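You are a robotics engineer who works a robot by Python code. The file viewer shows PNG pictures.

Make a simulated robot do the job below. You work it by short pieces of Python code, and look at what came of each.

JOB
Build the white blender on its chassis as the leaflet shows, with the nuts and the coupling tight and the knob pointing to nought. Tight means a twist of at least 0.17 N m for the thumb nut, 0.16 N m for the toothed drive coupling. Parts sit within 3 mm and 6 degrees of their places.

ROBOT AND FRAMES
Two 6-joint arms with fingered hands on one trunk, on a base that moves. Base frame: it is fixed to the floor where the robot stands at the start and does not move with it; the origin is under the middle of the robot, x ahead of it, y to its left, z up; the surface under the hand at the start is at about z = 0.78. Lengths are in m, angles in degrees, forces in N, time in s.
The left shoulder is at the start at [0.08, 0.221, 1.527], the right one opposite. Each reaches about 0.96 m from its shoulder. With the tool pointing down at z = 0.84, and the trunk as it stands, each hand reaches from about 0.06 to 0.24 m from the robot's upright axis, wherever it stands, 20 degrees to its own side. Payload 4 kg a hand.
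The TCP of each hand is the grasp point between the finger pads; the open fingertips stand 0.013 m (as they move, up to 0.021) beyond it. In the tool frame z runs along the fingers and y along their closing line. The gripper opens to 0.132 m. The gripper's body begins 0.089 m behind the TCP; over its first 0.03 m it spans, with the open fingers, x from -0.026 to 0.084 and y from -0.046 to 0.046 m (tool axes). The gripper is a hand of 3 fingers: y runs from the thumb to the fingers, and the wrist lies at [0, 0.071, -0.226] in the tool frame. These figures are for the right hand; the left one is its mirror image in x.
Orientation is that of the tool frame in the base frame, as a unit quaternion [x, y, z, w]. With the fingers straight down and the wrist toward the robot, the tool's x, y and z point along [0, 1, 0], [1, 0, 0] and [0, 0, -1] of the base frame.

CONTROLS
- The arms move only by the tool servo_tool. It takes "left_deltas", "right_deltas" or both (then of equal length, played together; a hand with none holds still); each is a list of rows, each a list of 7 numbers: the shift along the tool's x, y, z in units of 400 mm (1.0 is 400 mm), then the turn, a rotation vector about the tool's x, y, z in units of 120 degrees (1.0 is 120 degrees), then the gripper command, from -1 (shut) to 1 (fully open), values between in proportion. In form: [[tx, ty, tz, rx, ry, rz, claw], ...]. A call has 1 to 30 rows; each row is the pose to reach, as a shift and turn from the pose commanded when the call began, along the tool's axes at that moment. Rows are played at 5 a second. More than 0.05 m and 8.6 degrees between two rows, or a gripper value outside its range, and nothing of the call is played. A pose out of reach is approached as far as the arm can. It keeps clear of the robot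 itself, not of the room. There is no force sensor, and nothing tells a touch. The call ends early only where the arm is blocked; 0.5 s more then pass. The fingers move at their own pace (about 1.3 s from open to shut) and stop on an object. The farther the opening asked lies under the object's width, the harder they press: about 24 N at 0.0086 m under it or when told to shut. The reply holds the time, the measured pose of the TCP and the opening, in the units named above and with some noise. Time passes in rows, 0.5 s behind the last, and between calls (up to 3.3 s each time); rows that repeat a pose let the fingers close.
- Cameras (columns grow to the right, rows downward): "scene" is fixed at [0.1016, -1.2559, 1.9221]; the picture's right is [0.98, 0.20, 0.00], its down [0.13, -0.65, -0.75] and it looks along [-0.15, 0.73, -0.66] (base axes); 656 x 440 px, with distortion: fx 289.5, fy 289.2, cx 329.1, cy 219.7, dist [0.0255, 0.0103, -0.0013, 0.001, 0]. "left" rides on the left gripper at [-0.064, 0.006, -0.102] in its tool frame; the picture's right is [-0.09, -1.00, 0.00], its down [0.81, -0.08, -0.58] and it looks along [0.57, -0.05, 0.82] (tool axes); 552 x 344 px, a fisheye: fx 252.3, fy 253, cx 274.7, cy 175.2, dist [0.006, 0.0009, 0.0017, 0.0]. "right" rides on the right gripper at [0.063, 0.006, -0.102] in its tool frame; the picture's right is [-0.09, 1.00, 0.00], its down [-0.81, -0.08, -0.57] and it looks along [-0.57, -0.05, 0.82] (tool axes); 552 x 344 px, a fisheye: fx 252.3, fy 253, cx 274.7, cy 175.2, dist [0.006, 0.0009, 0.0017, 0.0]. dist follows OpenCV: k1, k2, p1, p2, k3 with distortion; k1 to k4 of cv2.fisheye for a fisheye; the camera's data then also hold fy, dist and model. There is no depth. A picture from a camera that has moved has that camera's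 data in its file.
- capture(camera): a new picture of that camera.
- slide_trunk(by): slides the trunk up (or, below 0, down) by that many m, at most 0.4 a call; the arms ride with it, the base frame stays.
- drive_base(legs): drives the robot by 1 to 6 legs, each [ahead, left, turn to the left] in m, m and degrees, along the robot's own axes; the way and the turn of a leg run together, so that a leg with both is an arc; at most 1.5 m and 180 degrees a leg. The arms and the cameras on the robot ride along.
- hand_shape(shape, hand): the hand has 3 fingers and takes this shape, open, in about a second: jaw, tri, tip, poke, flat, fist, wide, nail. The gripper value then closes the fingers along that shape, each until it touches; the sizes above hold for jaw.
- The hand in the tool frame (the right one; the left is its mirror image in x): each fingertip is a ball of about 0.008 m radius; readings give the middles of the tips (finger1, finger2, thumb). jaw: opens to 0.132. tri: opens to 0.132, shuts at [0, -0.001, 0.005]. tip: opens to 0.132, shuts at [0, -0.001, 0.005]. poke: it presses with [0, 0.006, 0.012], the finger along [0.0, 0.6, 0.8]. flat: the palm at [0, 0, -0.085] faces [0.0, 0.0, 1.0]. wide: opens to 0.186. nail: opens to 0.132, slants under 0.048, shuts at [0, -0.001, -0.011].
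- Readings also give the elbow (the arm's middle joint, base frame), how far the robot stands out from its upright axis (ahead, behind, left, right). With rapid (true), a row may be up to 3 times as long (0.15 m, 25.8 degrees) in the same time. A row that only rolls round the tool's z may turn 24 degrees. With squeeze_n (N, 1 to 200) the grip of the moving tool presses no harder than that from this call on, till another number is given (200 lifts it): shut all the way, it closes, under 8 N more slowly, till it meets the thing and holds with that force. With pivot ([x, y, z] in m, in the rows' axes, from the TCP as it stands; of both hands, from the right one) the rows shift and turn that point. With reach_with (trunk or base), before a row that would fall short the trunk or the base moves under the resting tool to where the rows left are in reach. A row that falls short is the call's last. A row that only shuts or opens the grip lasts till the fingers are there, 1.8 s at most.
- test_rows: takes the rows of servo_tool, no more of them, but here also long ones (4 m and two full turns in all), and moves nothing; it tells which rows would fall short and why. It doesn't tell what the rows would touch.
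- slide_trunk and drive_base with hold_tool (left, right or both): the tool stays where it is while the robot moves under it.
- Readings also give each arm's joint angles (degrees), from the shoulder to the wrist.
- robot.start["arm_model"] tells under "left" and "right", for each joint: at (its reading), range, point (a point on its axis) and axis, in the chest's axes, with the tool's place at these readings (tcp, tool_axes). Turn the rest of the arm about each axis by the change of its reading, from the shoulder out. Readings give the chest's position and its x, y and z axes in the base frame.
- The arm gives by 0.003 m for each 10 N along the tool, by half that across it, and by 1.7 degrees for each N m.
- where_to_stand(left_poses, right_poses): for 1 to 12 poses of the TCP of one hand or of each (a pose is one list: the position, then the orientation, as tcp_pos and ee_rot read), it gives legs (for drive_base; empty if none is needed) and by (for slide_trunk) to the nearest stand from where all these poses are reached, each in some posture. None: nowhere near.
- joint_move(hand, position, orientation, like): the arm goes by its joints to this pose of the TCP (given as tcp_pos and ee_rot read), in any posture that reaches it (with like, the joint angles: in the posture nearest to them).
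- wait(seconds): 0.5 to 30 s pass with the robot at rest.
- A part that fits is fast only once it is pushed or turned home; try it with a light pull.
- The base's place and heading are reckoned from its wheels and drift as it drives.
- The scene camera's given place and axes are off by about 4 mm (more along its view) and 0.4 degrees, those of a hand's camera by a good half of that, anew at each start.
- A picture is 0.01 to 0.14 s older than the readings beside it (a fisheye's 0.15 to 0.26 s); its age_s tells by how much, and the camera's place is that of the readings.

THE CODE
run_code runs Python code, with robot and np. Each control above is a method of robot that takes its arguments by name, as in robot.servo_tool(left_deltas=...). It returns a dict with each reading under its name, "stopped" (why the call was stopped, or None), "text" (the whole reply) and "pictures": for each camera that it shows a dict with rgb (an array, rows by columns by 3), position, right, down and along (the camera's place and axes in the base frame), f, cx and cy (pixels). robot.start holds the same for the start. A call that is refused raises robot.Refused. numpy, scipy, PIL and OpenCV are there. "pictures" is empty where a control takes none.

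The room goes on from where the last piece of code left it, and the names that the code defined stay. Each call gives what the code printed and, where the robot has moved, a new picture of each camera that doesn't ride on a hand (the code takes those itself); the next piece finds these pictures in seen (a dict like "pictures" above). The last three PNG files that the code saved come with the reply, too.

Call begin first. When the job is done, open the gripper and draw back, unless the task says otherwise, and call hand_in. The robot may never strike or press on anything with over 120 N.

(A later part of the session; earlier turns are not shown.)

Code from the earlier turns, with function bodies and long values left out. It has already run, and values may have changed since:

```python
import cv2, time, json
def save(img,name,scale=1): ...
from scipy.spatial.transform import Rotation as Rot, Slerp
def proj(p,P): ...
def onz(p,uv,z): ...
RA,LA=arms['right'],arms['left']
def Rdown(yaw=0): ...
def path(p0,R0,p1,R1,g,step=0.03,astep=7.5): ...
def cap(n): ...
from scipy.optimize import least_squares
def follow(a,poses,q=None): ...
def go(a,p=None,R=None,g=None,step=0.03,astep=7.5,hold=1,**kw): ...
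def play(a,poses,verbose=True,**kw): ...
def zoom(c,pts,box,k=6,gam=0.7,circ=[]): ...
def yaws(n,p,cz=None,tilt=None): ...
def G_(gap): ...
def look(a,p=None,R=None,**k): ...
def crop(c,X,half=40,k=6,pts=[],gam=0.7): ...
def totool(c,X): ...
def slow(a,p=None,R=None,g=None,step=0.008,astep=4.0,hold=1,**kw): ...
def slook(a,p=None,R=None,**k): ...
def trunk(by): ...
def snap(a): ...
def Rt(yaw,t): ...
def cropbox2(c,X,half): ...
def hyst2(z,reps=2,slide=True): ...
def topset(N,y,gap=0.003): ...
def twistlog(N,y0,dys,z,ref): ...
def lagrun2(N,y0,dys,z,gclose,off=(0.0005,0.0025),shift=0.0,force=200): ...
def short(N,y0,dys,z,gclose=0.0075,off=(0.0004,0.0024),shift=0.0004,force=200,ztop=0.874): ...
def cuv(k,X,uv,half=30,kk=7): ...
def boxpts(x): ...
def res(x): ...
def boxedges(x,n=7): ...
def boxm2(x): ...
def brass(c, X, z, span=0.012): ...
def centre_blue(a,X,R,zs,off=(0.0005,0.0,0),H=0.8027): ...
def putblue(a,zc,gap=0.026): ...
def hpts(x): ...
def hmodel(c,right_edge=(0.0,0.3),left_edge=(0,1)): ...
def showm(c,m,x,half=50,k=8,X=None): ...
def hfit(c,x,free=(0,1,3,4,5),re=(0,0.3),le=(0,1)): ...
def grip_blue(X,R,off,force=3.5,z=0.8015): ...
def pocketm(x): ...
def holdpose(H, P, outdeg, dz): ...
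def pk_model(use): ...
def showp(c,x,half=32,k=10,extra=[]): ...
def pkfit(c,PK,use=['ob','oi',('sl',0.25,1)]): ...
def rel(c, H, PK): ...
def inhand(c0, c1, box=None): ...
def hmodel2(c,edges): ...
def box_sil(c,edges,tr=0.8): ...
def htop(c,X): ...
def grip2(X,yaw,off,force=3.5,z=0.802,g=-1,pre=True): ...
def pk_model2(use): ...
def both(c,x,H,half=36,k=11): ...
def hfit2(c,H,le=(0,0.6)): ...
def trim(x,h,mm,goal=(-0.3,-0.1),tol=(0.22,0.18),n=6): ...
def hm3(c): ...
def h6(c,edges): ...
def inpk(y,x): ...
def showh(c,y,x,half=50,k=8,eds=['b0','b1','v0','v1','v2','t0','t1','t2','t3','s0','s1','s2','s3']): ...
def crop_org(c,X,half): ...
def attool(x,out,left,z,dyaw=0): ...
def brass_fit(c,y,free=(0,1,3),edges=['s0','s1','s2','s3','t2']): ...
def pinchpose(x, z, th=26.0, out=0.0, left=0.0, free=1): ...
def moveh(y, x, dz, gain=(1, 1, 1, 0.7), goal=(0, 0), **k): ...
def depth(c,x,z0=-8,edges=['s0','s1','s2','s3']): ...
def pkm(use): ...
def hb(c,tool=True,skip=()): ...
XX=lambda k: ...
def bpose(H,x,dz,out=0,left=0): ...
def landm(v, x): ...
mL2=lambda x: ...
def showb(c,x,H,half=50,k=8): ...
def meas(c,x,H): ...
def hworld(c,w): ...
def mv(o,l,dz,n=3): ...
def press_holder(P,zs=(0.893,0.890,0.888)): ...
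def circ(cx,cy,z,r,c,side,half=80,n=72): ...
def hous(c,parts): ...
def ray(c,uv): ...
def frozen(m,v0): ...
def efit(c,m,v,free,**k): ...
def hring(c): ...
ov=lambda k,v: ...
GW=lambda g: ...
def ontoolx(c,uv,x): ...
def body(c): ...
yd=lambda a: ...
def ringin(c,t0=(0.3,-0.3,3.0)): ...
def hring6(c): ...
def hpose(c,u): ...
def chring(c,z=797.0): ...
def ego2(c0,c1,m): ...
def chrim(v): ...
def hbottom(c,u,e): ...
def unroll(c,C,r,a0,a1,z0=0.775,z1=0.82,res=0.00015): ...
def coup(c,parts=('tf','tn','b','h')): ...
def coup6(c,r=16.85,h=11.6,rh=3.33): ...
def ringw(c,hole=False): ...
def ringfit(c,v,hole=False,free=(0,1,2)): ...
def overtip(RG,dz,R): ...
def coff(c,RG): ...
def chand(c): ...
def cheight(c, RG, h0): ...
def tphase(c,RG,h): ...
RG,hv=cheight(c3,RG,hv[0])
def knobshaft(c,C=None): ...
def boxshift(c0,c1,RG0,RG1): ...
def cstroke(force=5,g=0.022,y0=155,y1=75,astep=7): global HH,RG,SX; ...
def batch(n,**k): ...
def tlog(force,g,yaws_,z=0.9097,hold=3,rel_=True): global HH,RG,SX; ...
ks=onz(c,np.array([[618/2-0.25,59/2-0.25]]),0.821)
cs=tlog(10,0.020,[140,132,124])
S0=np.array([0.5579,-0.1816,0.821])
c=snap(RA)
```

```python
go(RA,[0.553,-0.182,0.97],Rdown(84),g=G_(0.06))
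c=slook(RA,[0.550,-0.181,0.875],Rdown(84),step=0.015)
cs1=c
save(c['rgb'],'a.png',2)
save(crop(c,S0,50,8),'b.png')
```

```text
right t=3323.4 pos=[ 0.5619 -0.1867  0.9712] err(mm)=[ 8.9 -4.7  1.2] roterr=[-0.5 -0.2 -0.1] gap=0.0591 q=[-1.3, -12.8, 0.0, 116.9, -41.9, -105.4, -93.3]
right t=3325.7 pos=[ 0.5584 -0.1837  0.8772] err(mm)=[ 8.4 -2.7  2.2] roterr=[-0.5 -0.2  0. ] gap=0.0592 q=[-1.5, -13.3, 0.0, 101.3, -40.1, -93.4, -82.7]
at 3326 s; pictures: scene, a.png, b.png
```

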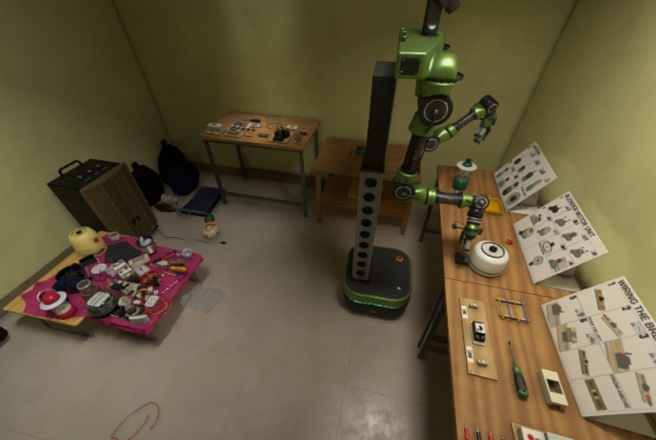

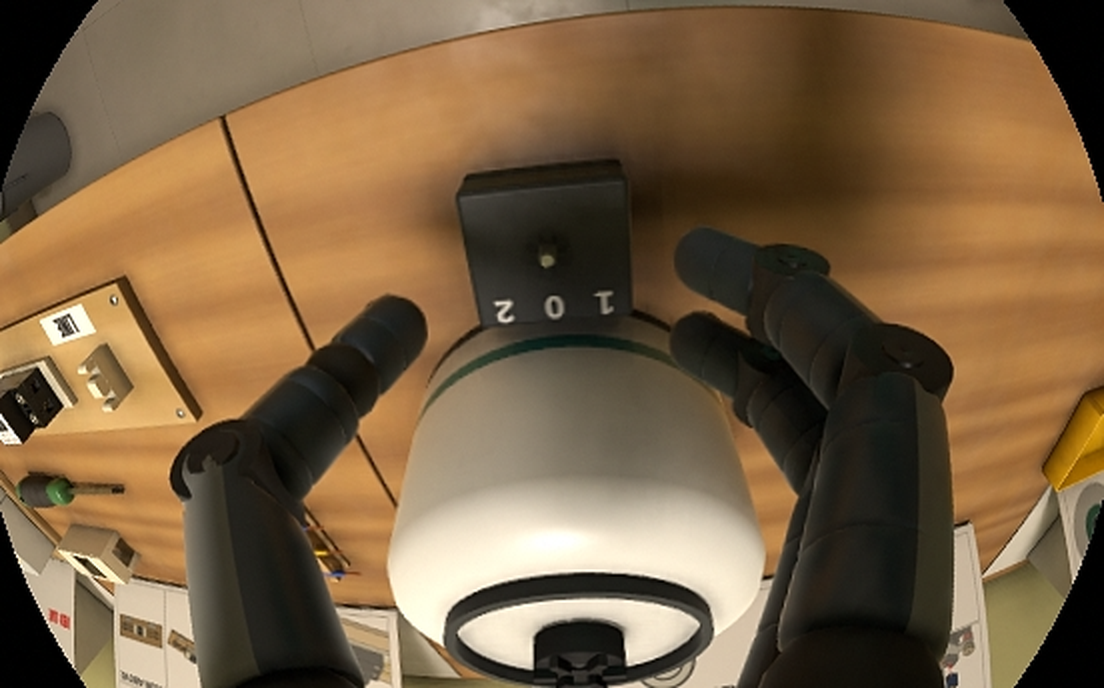

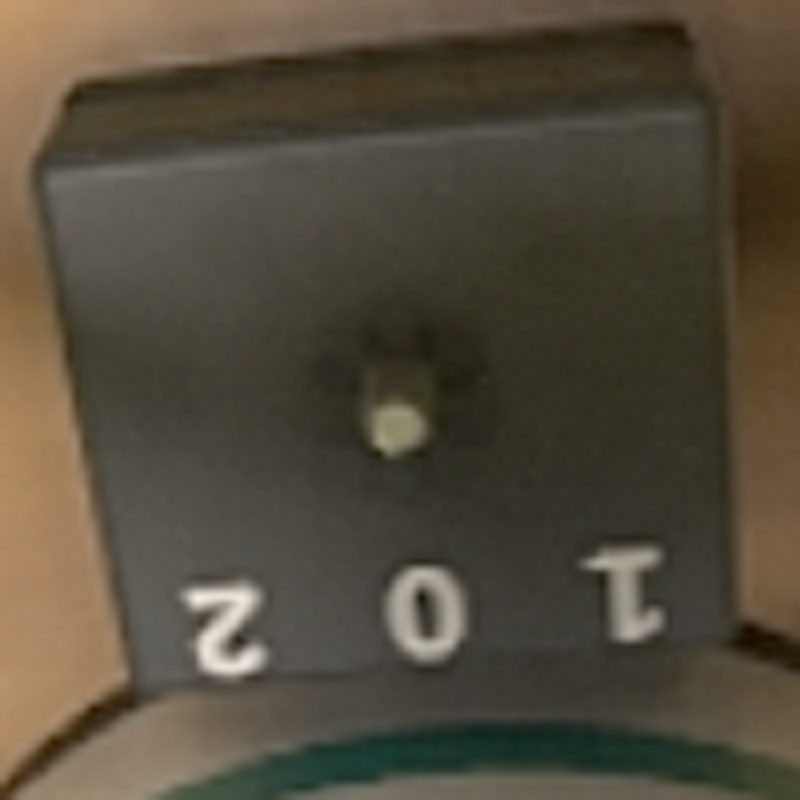

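```python
c=slook(RA,[0.552,-0.181,0.835],Rdown(84),step=0.01)
def avgsnap(a,n=4):
    c=snap(a); ims=[c['rgb'].astype(float)]+[cap(a.n)['rgb'].astype(float) for _ in range(n-1)]
    c['rgb']=np.mean(ims,0).round().astype(np.uint8); return c
c=avgsnap(RA,5); cs2=c
save(c['rgb'],'a.png',2)
save(crop(c,S0,22,18,gam=0.6),'b.png')
print(proj(c,S0))
```

```text
right t=3327.6 pos=[ 0.5609 -0.1845  0.8368] err(mm)=[ 8.9 -3.5  1.8] roterr=[-0.5 -0.2  0. ] gap=0.0592 q=[-1.4, -11.7, 0.0, 93.2, -40.1, -88.3, -78.5]
[273.6375 156.1159]
at 3328 s; pictures: scene, a.png, b.png
```

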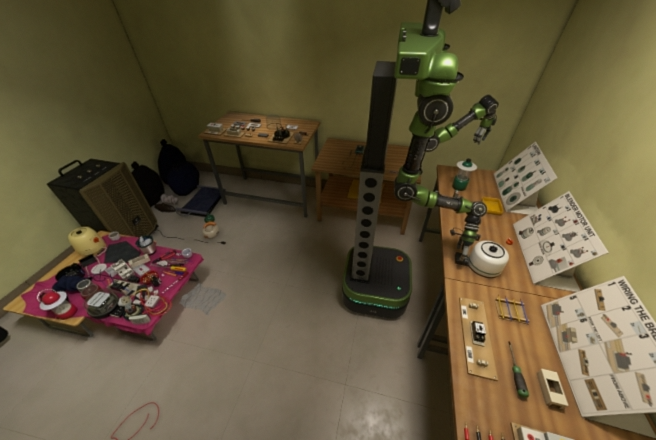

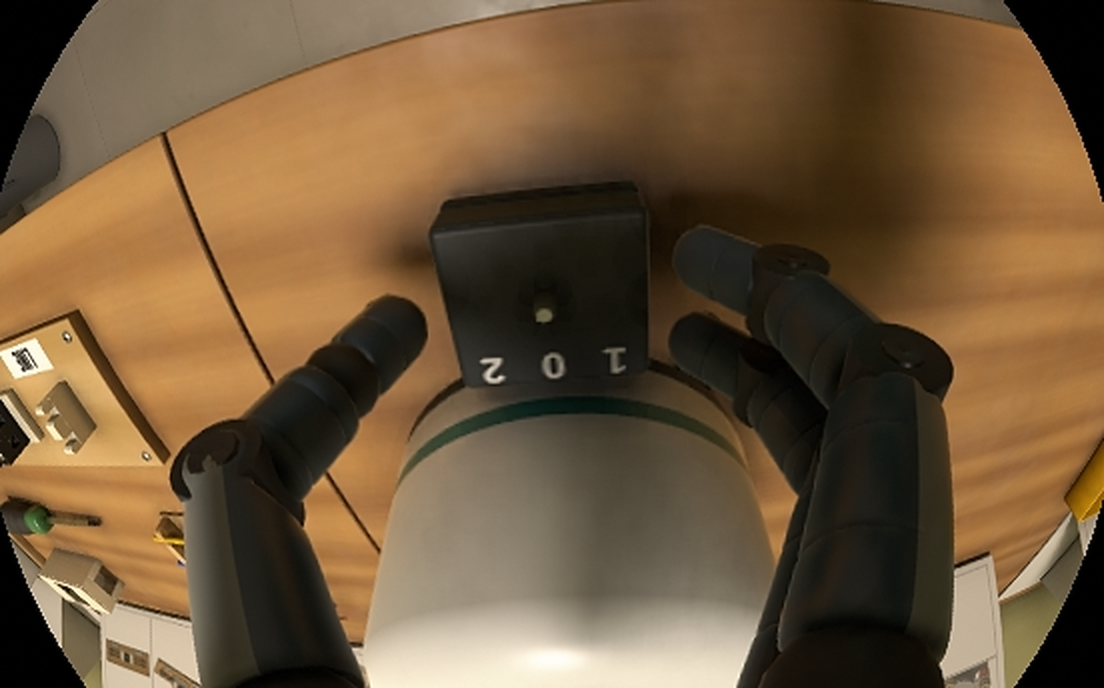

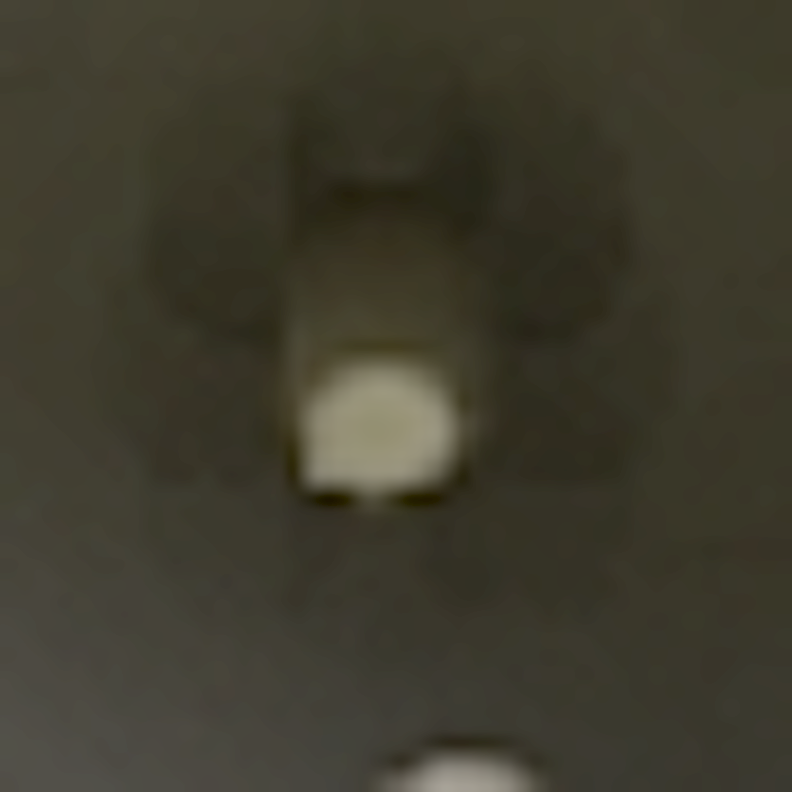

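```python
ims=[]
views=[]
for (p,R) in [([0.556,-0.181,0.832],Rdown(66)),([0.553,-0.183,0.833],Rdown(100)),([0.545,-0.181,0.835],Rdown(118))]:
    if slow(RA,p,R,hold=2,step=0.01,astep=6):
        c=avgsnap(RA,3); views.append(c)
        ims.append(crop(c,S0,16,14,gam=0.6))
save(np.hstack(ims),'b.png')
for t in (-40,-25,25,40):
    R=Rt(84,t); print(t,R.apply([0,0,1]).round(2),follow(RA,path(RA.p,RA.R,[0.55,-0.181,0.835],R,RA.g)))
```

```text
right t=3329.1 pos=[ 0.5645 -0.1843  0.8331] err(mm)=[ 8.5 -3.3  1.1] roterr=[-0.4 -0.  -0. ] gap=0.0592 q=[-0.3, -7.7, 0.0, 89.0, -36.6, -98.5, -65.3]
right t=3331.2 pos=[ 0.5629 -0.1871  0.8343] err(mm)=[ 9.9 -4.1  1.3] roterr=[-0.2  0.2 -0. ] gap=0.0592 q=[-0.9, -14.1, 0.0, 95.1, -40.9, -77.5, -91.0]
right t=3332.9 pos=[ 0.5528 -0.1861  0.8371] err(mm)=[ 7.8 -5.1  2.1] roterr=[-0.3  0.2  0.1] gap=0.0592 q=[0.3, -18.8, 0.0, 99.2, -39.1, -64.8, -106.0]
-40 [ 0.64 -0.07 -0.77] ('ok', np.float64(36.4), array([-11., -30.,  96., -61., -60., -28.]))
-25 [ 0.42 -0.04 -0.91] ('ok', np.float64(40.8), array([ -7., -25.,  99., -48., -69., -52.]))
25 [-0.42  0.04 -0.91] ('ok', np.float64(11.7), array([  -0.,    3.,   74.,  -38., -103.,  -93.]))
40 [-0.64  0.07 -0.77] ('ok', np.float64(7.8), array([   1.,   14.,   54.,  -38., -107.,  -98.]))
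at 3333 s; pictures: scene, b.png
```

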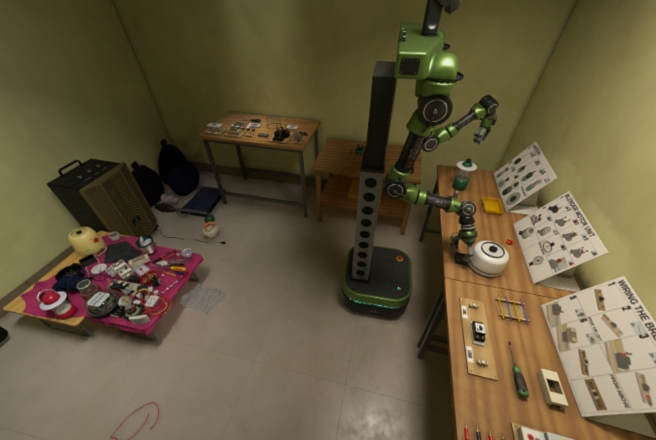

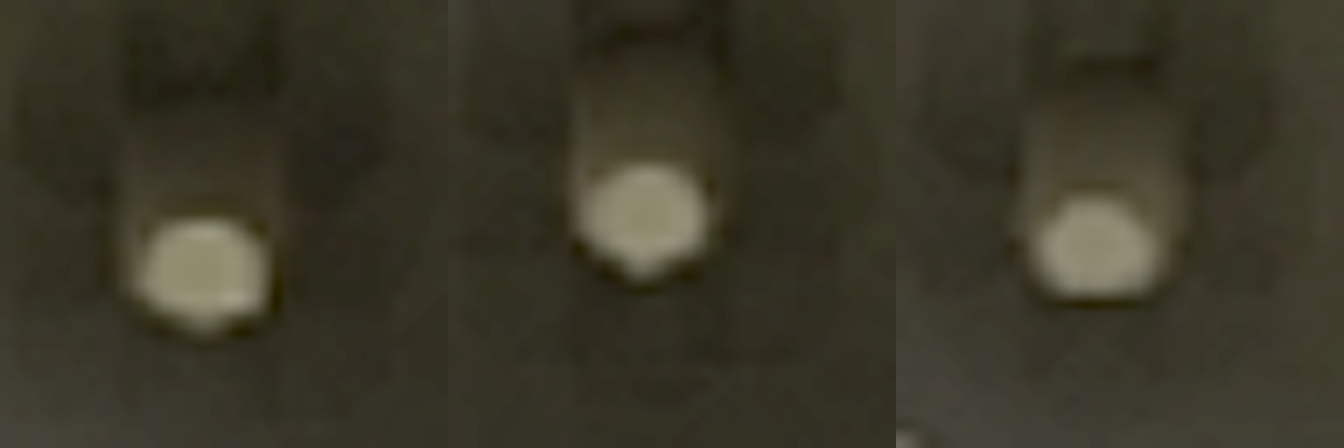

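```python
def shaft_uv(c,X=S0,h=7):
    u,v=proj(c,X); u0,v0=int(round(u)),int(round(v))
    g=c['rgb'][v0-h:v0+h+1,u0-h:u0+h+1].astype(float).mean(2)
    lo=np.percentile(g,30); hi=np.percentile(g,97); w=np.clip((g-(lo+0.35*(hi-lo)))/(0.4*(hi-lo)),0,1)
    yy,xx=np.mgrid[-h:h+1,-h:h+1]
    return np.array([u0+(w*xx).sum()/w.sum(),v0+(w*yy).sum()/w.sum()]),w.sum()
VS=[cs1,cs2]+views
U=[shaft_uv(c) for c in VS]
s=least_squares(lambda X:np.concatenate([proj(c,X/1e3)-u[0] for c,u in zip(VS,U)]),S0*1e3); print(s.x,s.fun.round(2))
for c,u in zip(VS,U): print(onz(c,u[0],0.8215)*1e3,u[1])
slow(RA,[0.545,-0.181,0.90],Rdown(110),step=0.015)
go(RA,[0.56,-0.17,0.99],Rdown(110))
c=look(RA,[0.72,-0.06,0.99],Rdown(110))
save(c['rgb'],'a.png',2)
```

```text
[ 558.3167 -182.9672  821.0629] [-0.51 -1.22 -0.23 -0.09  0.28 -0.56  0.15  2.31 -0.11 -0.9 ]
[ 559.0645 -182.7797  821.5   ] 31.110878661087867
[ 558.1392 -182.8027  821.5   ] 44.35460875331565
[ 558.3117 -183.1198  821.5   ] 45.712446351931334
[ 556.6887 -183.1492  821.5   ] 45.034303581068926
[ 558.5602 -182.7921  821.5   ] 42.11293901968352
right t=3334.9 pos=[ 0.5541 -0.1853  0.9015] err(mm)=[ 9.1 -4.3  1.5] roterr=[-0.3 -0.2  0.1] gap=0.0592 q=[-0.6, -19.2, 0.0, 110.4, -38.6, -78.5, -105.6]
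right t=3336.2 pos=[ 0.568  -0.173   0.9909] err(mm)=[ 8.  -3.   0.9] roterr=[-0.3 -0.2  0.1] gap=0.0592 q=[-3.3, -16.3, 0.0, 123.1, -38.4, -92.4, -113.2]
right t=3338.3 pos=[ 0.7285 -0.0628  0.991 ] err(mm)=[ 8.5 -2.8  1. ] roterr=[-0.3 -0.2  0.1] gap=0.0592 q=[-16.1, 10.9, 0.0, 94.4, -40.9, -99.1, -102.8]
at 3338 s; pictures: scene, a.png
```

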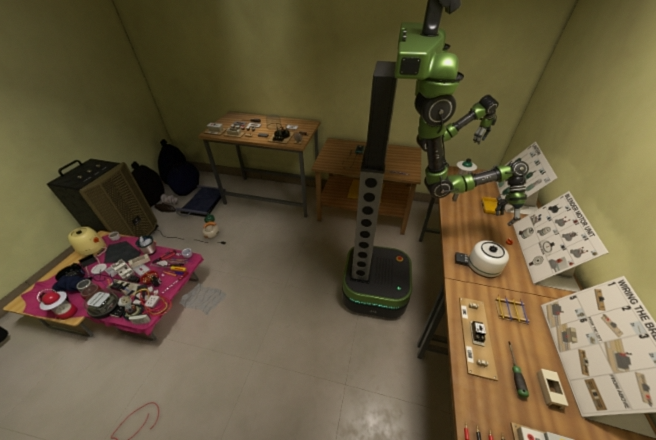

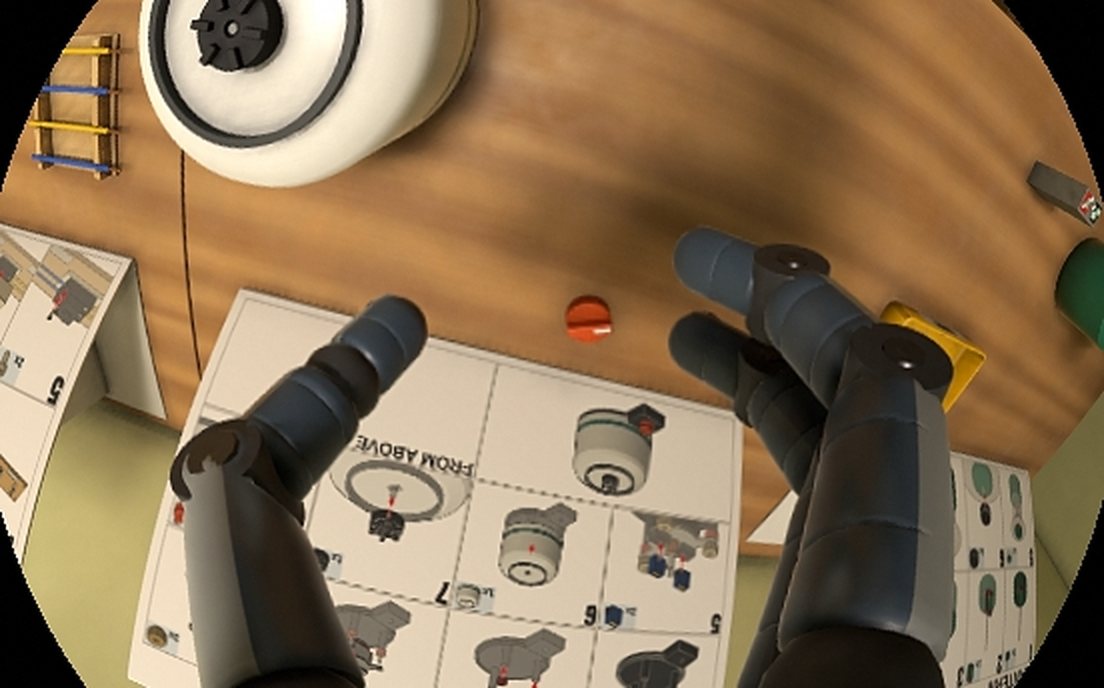

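```python
c=look(RA,[0.80,-0.18,0.98],Rdown(95),g=1.0)
c=avgsnap(RA,3); cl8=c
im=c['rgb'][::-1,::-1]
save(im,'a.png',2.4)
```

```text
right t=3340.1 pos=[ 0.8076 -0.184   0.9815] err(mm)=[ 7.6 -4.   1.5] roterr=[-0.1 -0.3 -0.2] gap=0.1322 q=[-0.7, 23.1, 0.0, 75.5, -40.1, -93.8, -98.3]
at 3340 s; pictures: scene, a.png
```

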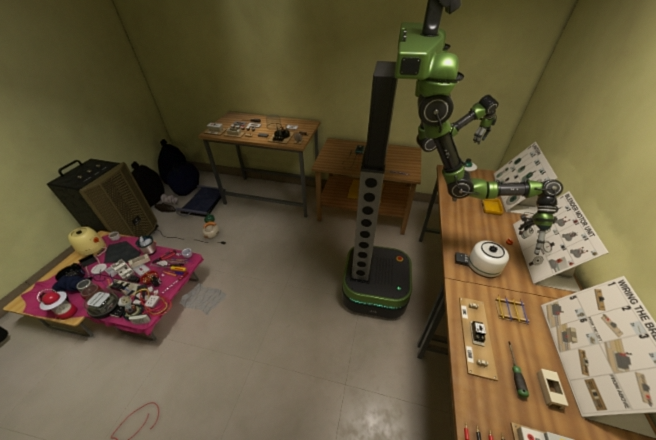

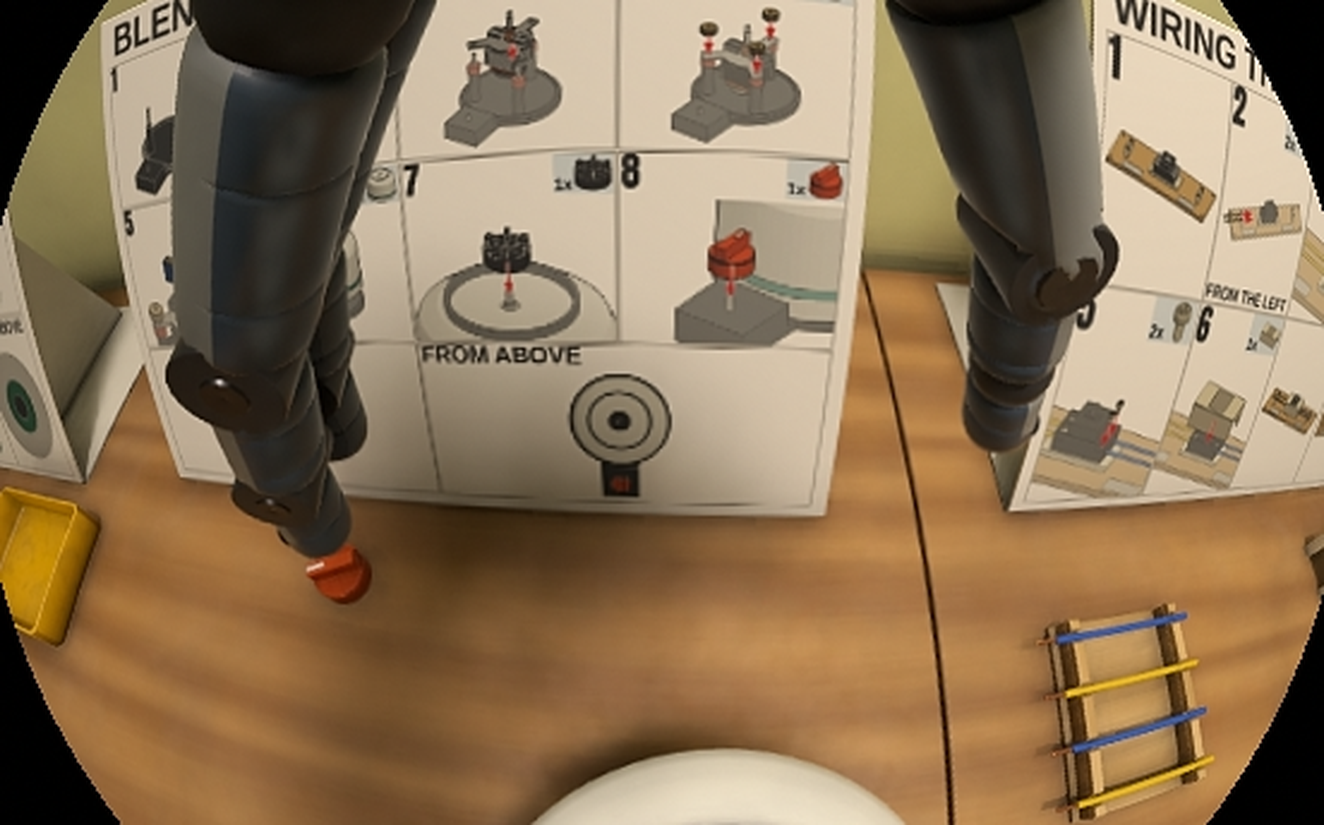

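```python
go(RA,[0.76,-0.06,1.06],Rdown(130),g=G_(0.05))
go(LA,LA.p+[0,0,0.07])
trunk(-0.07)
K0=np.array([0.838,-0.003,0.795])
c=slook(RA,[0.825,-0.01,0.88],Rdown(130),step=0.02)
ck=[avgsnap(RA,3)]
save(ck[0]['rgb'],'a.png',2); save(crop(ck[0],K0,40,10),'b.png')
```

```text
right t=3341.9 pos=[ 0.7677 -0.0616  1.0605] err(mm)=[ 7.7 -1.6  0.5] roterr=[-0.3 -0.1  0.1] gap=0.0498 q=[-14.1, 15.4, 0.0, 100.3, -35.8, -94.5, -125.4]
left t=3343.1 pos=[0.6754 0.5058 1.1835] err(mm)=[-4.6  5.8  3.5] roterr=[0.2 0.2 0.2] gap=0.0456 q=[20.1, 14.5, 0.0, 125.8, -18.2, -102.8, -162.4]
right t=3344.6 pos=[ 0.7683 -0.0609  0.9914] err(mm)=[ 8.3 -0.9  1.4] roterr=[-0.3 -0.1  0.1] gap=0.0501 q=[-14.2, 15.4, 0.0, 99.9, -35.8, -94.2, -125.1]
left t=3344.6 pos=[0.6738 0.5063 1.1124] err(mm)=[-6.2  6.3  2.4] roterr=[0.2 0.2 0.2] gap=0.0456 q=[20.1, 14.1, 0.0, 125.7, -18.1, -102.5, -162.3]
[0.1941, 0.0997, 1.4583] [-0.71, 0.13]
right t=3347.1 pos=[ 0.8321 -0.0132  0.8805] err(mm)=[ 7.1 -3.2  0.5] roterr=[-0.3 -0.1  0.1] gap=0.0498 q=[-17.5, 25.3, 0.0, 66.6, -37.9, -77.2, -108.5]
at 3347 s; pictures: scene, a.png, b.png
```

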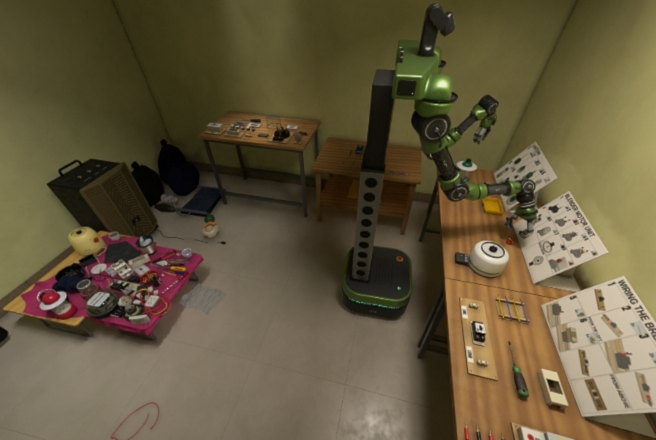

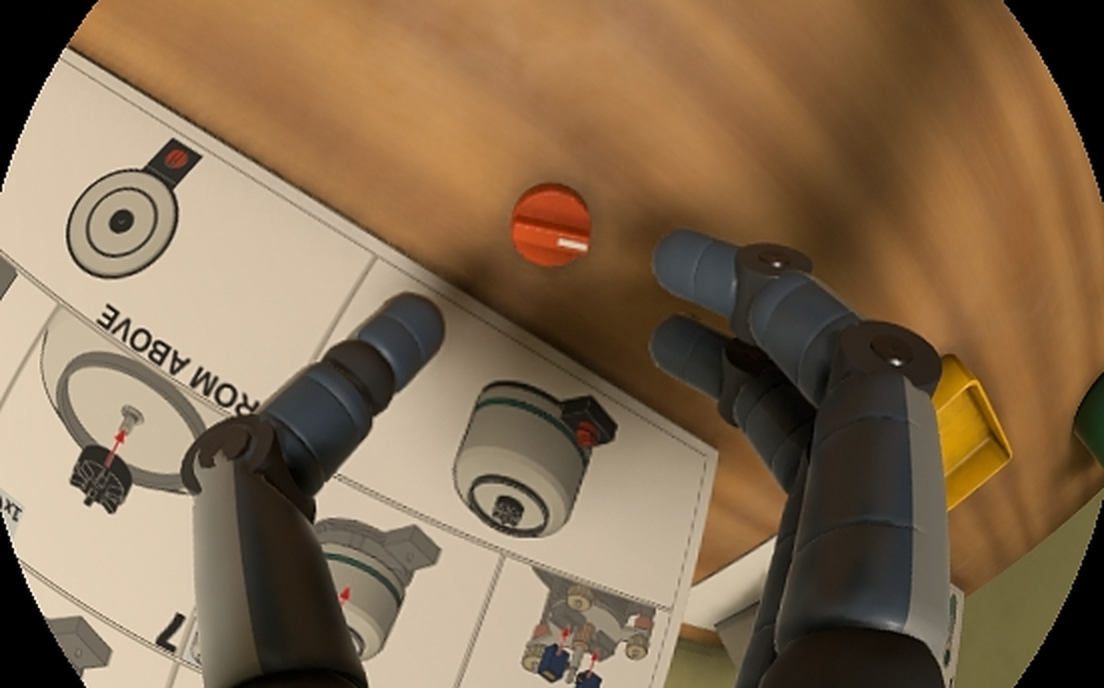

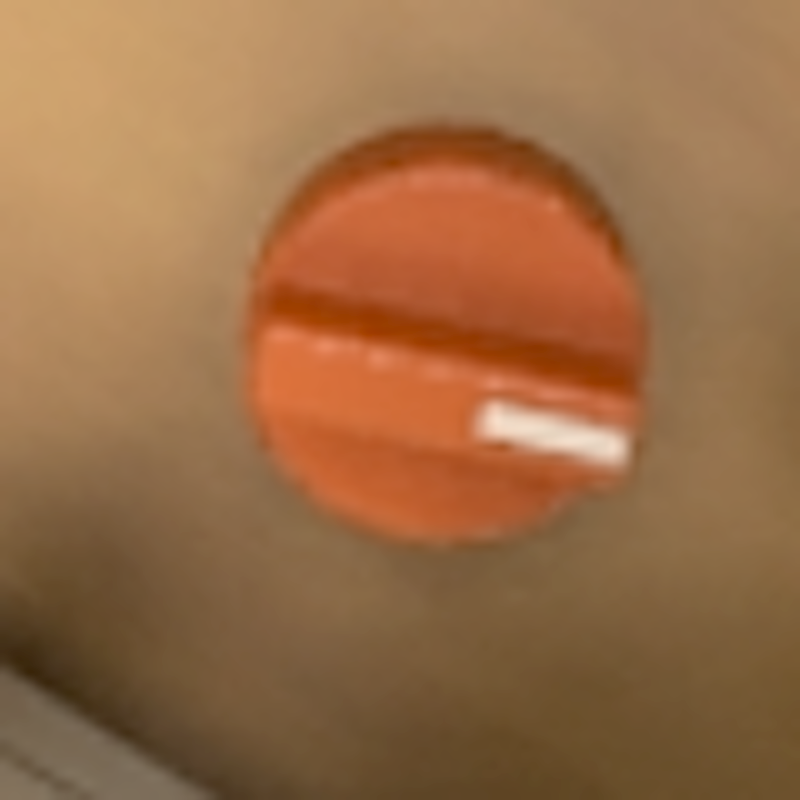

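```python
for p,R in [([0.830,-0.006,0.835],Rdown(135)),([0.815,-0.02,0.825],Rdown(120))]:
    slow(RA,p,R,hold=2,step=0.012); ck.append(avgsnap(RA,3))
save(np.hstack([crop(c,K0,45,7) for c in ck[1:]]),'b.png'); save(ck[-1]['rgb'],'a.png',2)
print([ (proj(c,K0)) for c in ck])
```

```text
right t=3348.8 pos=[ 0.8364 -0.0072  0.8358] err(mm)=[ 6.4 -1.2  0.8] roterr=[-0.5  0.   0. ] gap=0.0498 q=[-17.6, 26.7, 0.0, 56.8, -38.6, -67.7, -107.3]
right t=3350.5 pos=[ 0.8225 -0.0226  0.8258] err(mm)=[ 7.5 -2.6  0.8] roterr=[-0.4 -0.2 -0.1] gap=0.0498 q=[-17.3, 27.1, 0.0, 54.3, -41.0, -75.4, -93.7]
[array([271.1984, 119.4721]), array([268.3223, 137.569 ]), array([282.5518, 173.3964])]
at 3351 s; pictures: scene, b.png, a.png
```

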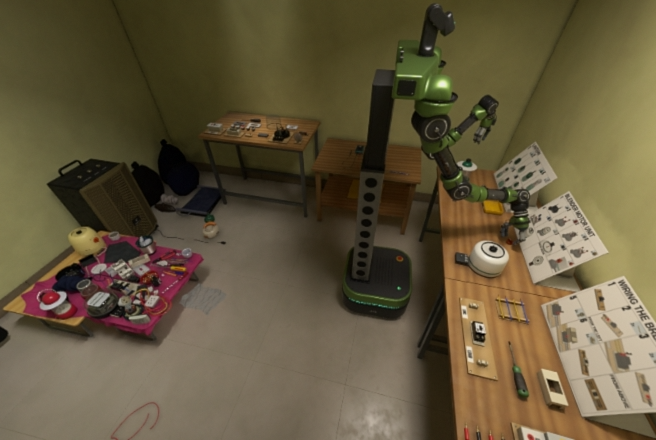

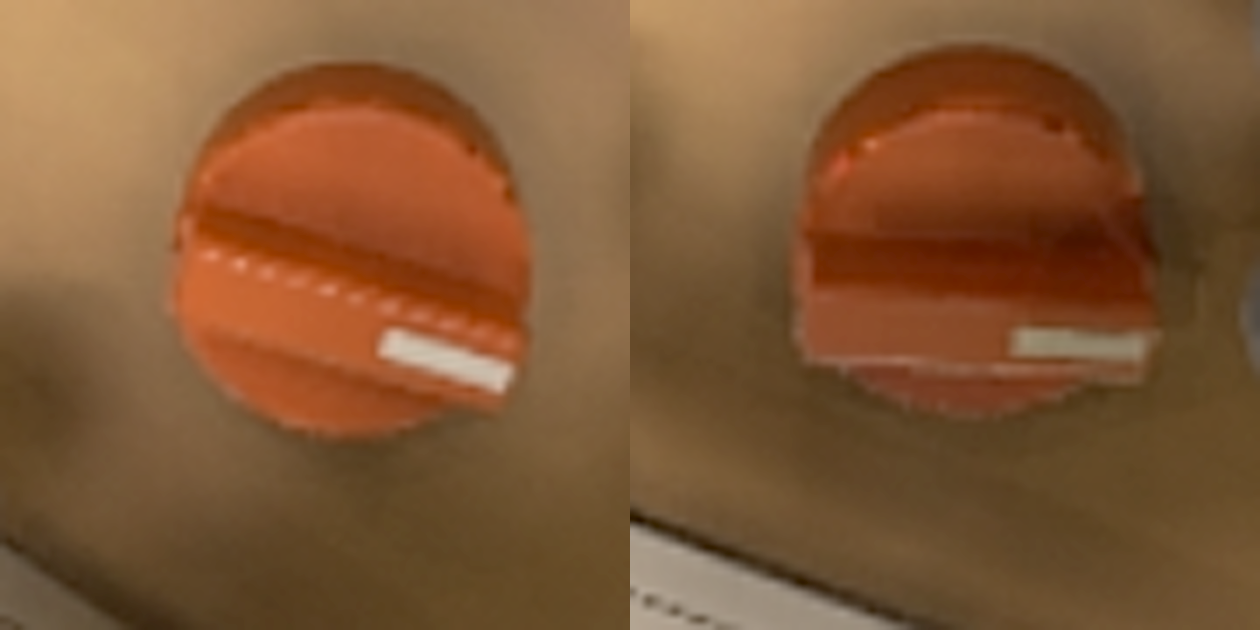

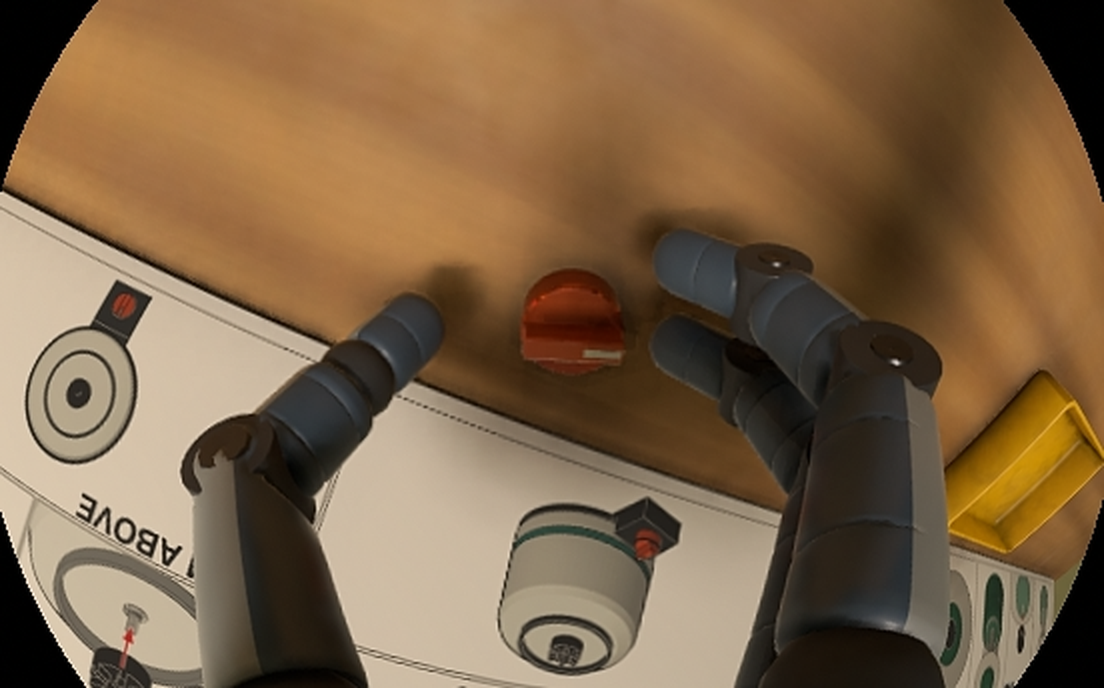

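```python
def seg(a,b,n=10,ext=0.0):
    t=np.linspace(0,1,n+2)[:,None]; P=np.asarray(a)*(1-t)+np.asarray(b)*t
    k=np.ones(n+2,bool); k[0]=k[-1]=False; return P,k
# v: x,y,z0,theta,R,h1,h2,w,s0,s1,wm, tiltx, tilty
def KT(v):
    Rk=Rot.from_rotvec(np.radians([v[11],v[12],0]))*Rot.from_euler('z',v[3],degrees=True)
    return lambda P:(Rk.apply(np.asarray(P,float))+v[:3])/1e3, Rk
def kmodel(c,parts=('bot','topn','topf','bar','mark'),hb=70):
    def m(v):
        T,Rk=KT(v); R,h1,h2,w,s0,s1,wm=v[4:11]
        cl=Rk.inv().apply(np.array(c['position'])*1e3-v[:3]); ac=np.degrees(np.arctan2(cl[1],cl[0]))
        a=np.linspace(-180,180,60,endpoint=False); C=np.c_[np.cos(np.radians(a)),np.sin(np.radians(a)),0*a]*R
        d=np.abs((a-ac+180)%360-180); offbar=np.abs(C[:,1])>w/2+2
        out=[]
        if 'bot' in parts: out.append((T(C),d<hb))
        if 'topn' in parts: out.append((T(C+[0,0,h1]),(d<60)&offbar))
        if 'topf' in parts: out.append((T(C+[0,0,h1]),(d>150)&offbar))
        if 'bar' in parts:
            for sg in (1,-1):
                P,k=seg([-13,sg*w/2,h2],[13,sg*w/2,h2],12); out.append((T(P),k))
        if 'mark' in parts:
            for sg in (1,-1):
                P,k=seg([s0,sg*wm/2,h2],[s1,sg*wm/2,h2],8); out.append((T(P),k))
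            for s_ in (s0,s1):
                P,k=seg([s_,-wm/2,h2],[s_,wm/2,h2],3); out.append((T(P),k))
        return out
    return m
def markpx(c,X,h=45):
    u,v=proj(c,X); u0,v0=int(u),int(v); x0,y0=max(u0-h,0),max(v0-h,0)
    im=c['rgb'][y0:v0+h,x0:u0+h].astype(float)
    red=(im[...,0]>2.0*im[...,1]).astype(np.uint8)
    n,lab,st,_=cv2.connectedComponentsWithStats(red); j=1+st[1:,4].argmax()
    hull=cv2.convexHull(np.argwhere(lab==j)[:,::-1].astype(np.int32)); mk=np.zeros(red.shape,np.uint8); cv2.fillConvexPoly(mk,hull,1)
    b=im[...,2]*cv2.dilate(mk,np.ones((2,2)))*(im[...,1]>0.75*im[...,0])
    w=np.clip(b/b.max()-0.6,0,1); yy,xx=np.nonzero(w)
    return np.c_[xx+x0,yy+y0].astype(float),w[yy,xx]
for c in ck:
    uv,w=markpx(c,K0); P=onz(c,uv,0.802)*1e3; m=(P*w[:,None]).sum(0)/w.sum()
    ev,V=np.linalg.eigh(np.cov((P[:,:2]-m[:2]).T,aweights=w)); print(m.round(1),np.degrees(np.arctan2(V[1,1],V[0,1]))%180,np.sqrt(12*ev),len(w))
KV=np.array([839,-1,781.7,118,15,11,20,8,3,14,2.5,0,0.])
save(np.hstack([showm(c,kmodel(c),KV,40,6,K0) for c in ck]),'b.png')
```

```text
[830.9   5.9 802. ] 110.68302937249378 [ 1.9205 10.1606] 36
[831.2   5.4 802. ] 111.13840007405335 [ 1.9801 10.5811] 61
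[831.7   5.1 802. ] 109.18807393794114 [2.1898 9.6878] 52
at 3351 s; pictures: b.png
```

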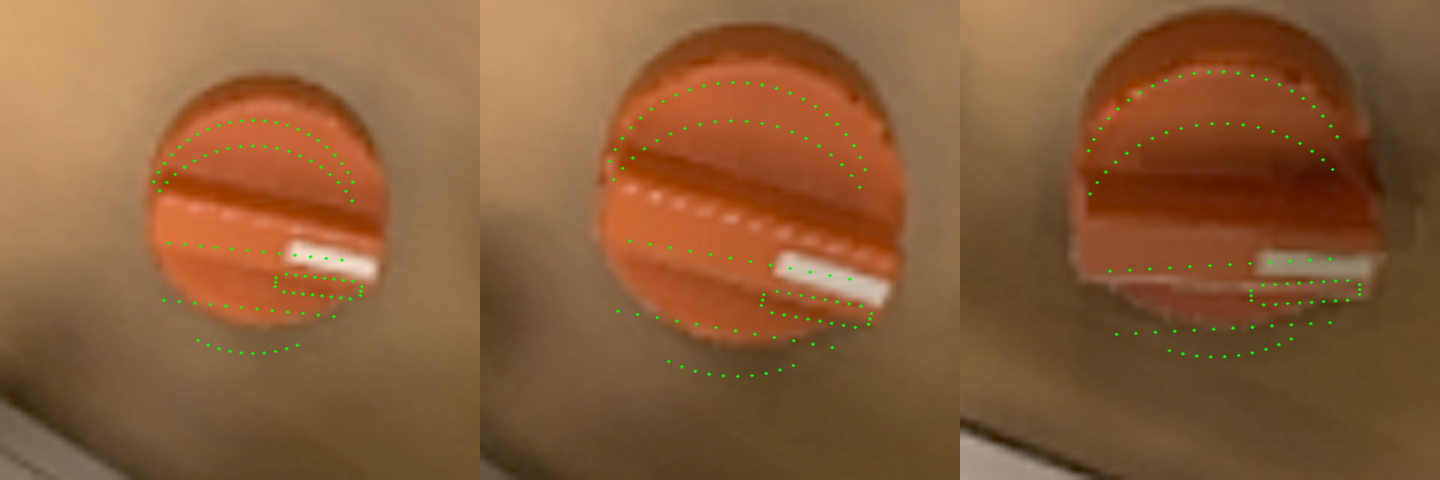

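```python
KV=np.array([833.8,-2.5,781.7,110.5,15.5,12,21,8,3.5,14,2.4,0,0.])
fits=[]
for c in ck:
    v=efit(c,kmodel(c),KV,[0,1,3],reach=2.5)
    v=efit(c,kmodel(c),v,[0,1,3,4,5,6,7,8,9,10],reach=1.8); fits.append(v)
save(np.hstack([showm(c,kmodel(c),v,40,6,v[:3]/1e3+[0,0,0.011]) for c,v in zip(ck,fits)]),'b.png')
```

```text
fit [833.23  -2.84 781.7  108.37  15.5   12.    21.     8.     3.5   14.     2.4    0.     0.  ] rms 0.42
fit [833.38  -2.62 781.7  109.59  15.9   11.65  21.05   7.31   2.95  14.37   2.77   0.     0.  ] rms 0.22
fit [833.58  -3.56 781.7  108.49  15.5   12.    21.     8.     3.5   14.     2.4    0.     0.  ] rms 0.46
fit [833.5   -3.32 781.7  109.53  15.92  12.12  21.69   7.79   3.    14.28   2.76   0.     0.  ] rms 0.15
fit [833.36  -3.34 781.7  106.6   15.5   12.    21.     8.     3.5   14.     2.4    0.     0.  ] rms 0.62
fit [833.13  -3.09 781.7  108.7   16.05  12.23  21.9    8.12   2.89  14.38   2.59   0.     0.  ] rms 0.24
at 3351 s; pictures: b.png
```

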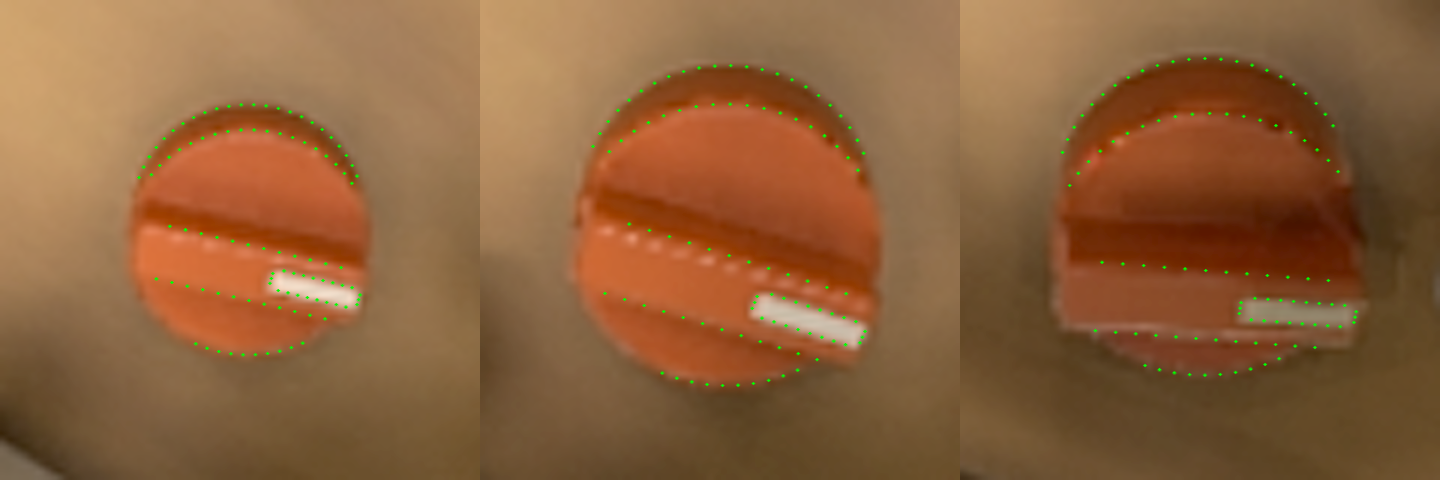

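```python
KV=np.array([833.3,-3.1,781.7,109.3,16,12,21.8,8,3,14.3,2.7,0,0.])
def kfit(c,v,free=(0,1,3),parts=('bot','topn','topf','bar','mark'),hb=70,reach=2.5,verbose=False):
    m=kmodel(c,parts,hb); v=efit(c,m,v,list(free),reach=reach,verbose=False); v=efit(c,m,v,list(free),reach=1.5,verbose=verbose); return v
def kshow(c,v,parts=('bot','topn','topf','bar','mark'),half=50,k=7,hb=70): return showm(c,kmodel(c,parts,hb),v,half,k,v[:3]/1e3+[0,0,0.011])
R=Rdown(130); tgt=KV[:3]/1e3-R.apply([0.0005,0.0012,0])
slow(RA,[tgt[0],tgt[1],0.822],R,g=G_(0.042),hold=2)
c=slook(RA,[tgt[0],tgt[1],0.808],R,step=0.005)
v=kfit(c,KV,verbose=True); print(totool(c,v[:3]/1e3)*1e3, RA.tips)
save(kshow(c,v,half=80,k=6),'b.png')
```

```text
right t=3352.2 pos=[ 0.8413 -0.0064  0.822 ] err(mm)=[ 6.8 -2.7  0. ] roterr=[-0.4 -0.3  0.1] gap=0.0412 q=[-17.9, 29.9, 0.0, 49.0, -40.7, -67.3, -99.6]
right t=3353.8 pos=[ 0.8427 -0.0053  0.8086] err(mm)=[ 8.2 -1.6  0.6] roterr=[-0.4 -0.3 -0. ] gap=0.0413 q=[-17.9, 31.1, 0.0, 44.7, -41.6, -64.9, -97.2]
fit [832.36  -2.05 781.7  109.07  16.    12.    21.8    8.     3.    14.3    2.7    0.     0.  ] rms 0.19
[ 0.5477  2.6132 26.3   ] [[ 0.0123  0.0288  0.0047]
 [-0.0126  0.0289  0.0047]
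 [ 0.0007 -0.0297  0.004 ]]
at 3354 s; pictures: scene, b.png
```

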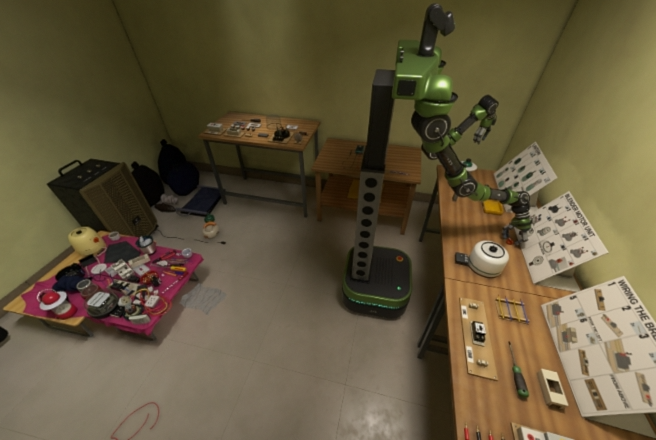

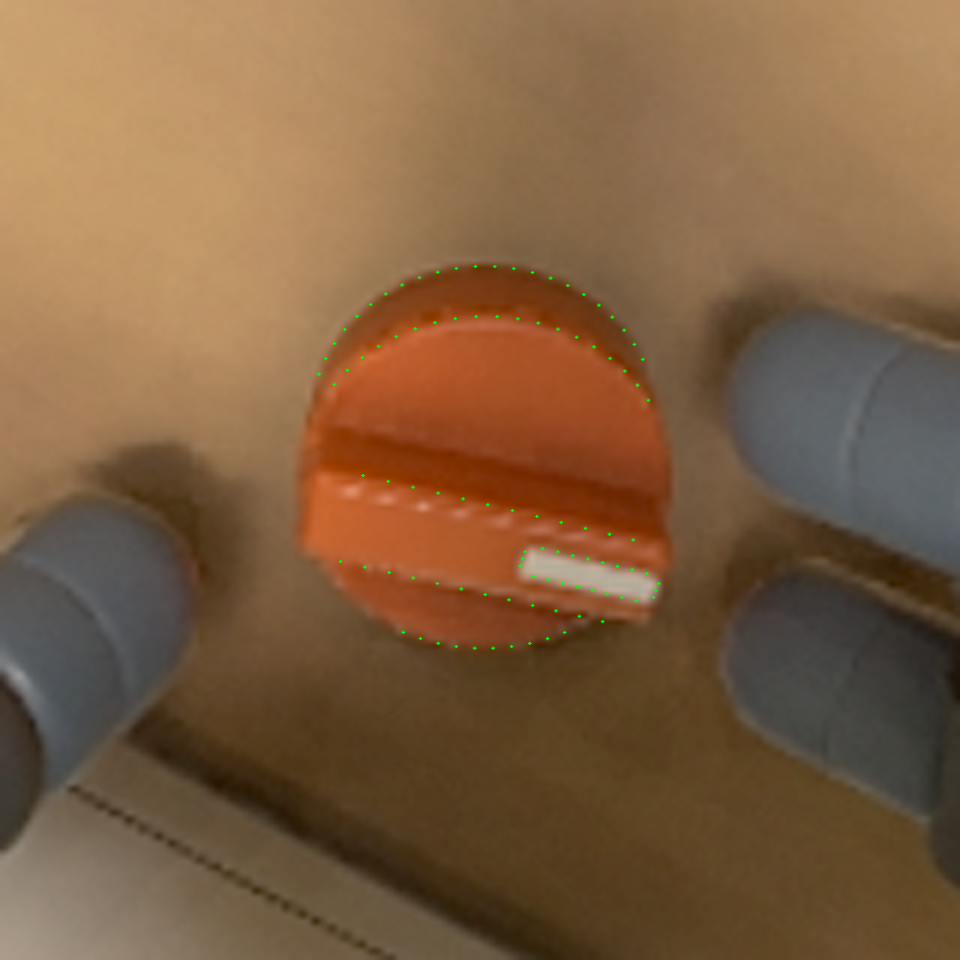

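```python
c=slook(RA,[RA.p[0]-0.0003,RA.p[1]+0.0004,0.7948],step=0.004)
v=kfit(c,v,verbose=True); print(totool(c,v[:3]/1e3)*1e3)
p,R=RA.p.copy(),RA.R
play(RA,[(p,R,G_(g)) for g in (0.037,0.033,0.029,0.025,0.021,0.021,0.021,0.021)],squeeze_n=6)
c=snap(RA); v=kfit(c,v,verbose=True); print(totool(c,v[:3]/1e3)*1e3,RA.tips)
i1=kshow(c,v,half=70,k=5)
c=slook(RA,RA.p+[0,0,0.008],step=0.003)
v2=v.copy(); v2[2]+=8; v2=kfit(c,v2,(0,1,2,3),verbose=True); print(totool(c,v2[:3]/1e3)*1e3)
save(np.hstack([i1,kshow(c,v2,half=70,k=5)]),'b.png')
```

```text
right t=3356.1 pos=[ 0.8411 -0.0062  0.7953] err(mm)=[ 6.9 -2.9  0.5] roterr=[-0.4 -0.3  0.1] gap=0.0413 q=[-17.9, 32.3, 0.0, 40.2, -42.7, -62.5, -94.7]
fit [832.98  -3.13 781.7  108.78  16.    12.    21.8    8.     3.    14.3    2.7    0.     0.  ] rms 0.23
[ 0.7876  0.8848 13.1   ]
right t=3358.7 pos=[ 0.8409 -0.0064  0.7953] err(mm)=[ 6.7 -3.1  0.5] roterr=[-0.4 -0.3  0.1] gap=0.0271 q=[-17.9, 32.3, 0.0, 40.2, -42.7, -62.5, -94.8]
fit [832.91  -1.68 781.7  108.21  16.    12.    21.8    8.     3.    14.3    2.7    0.     0.  ] rms 0.34
[-0.0866  2.035  13.1   ] [[ 0.0121  0.0208  0.0051]
 [-0.0118  0.0202  0.0044]
 [-0.0001 -0.0204  0.0031]]
right t=3360.2 pos=[ 0.8424 -0.0068  0.803 ] err(mm)=[ 8.2 -3.5  0.2] roterr=[-0.4 -0.3  0.1] gap=0.0271 q=[-17.9, 31.5, 0.0, 43.1, -42.0, -64.1, -96.4]
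fit [832.35  -1.95 790.73 108.27  16.    12.    21.8    8.     3.    14.3    2.7    0.     0.  ] rms 0.3
[ 0.5143  2.1962 12.0726]
at 3360 s; pictures: scene, b.png
```

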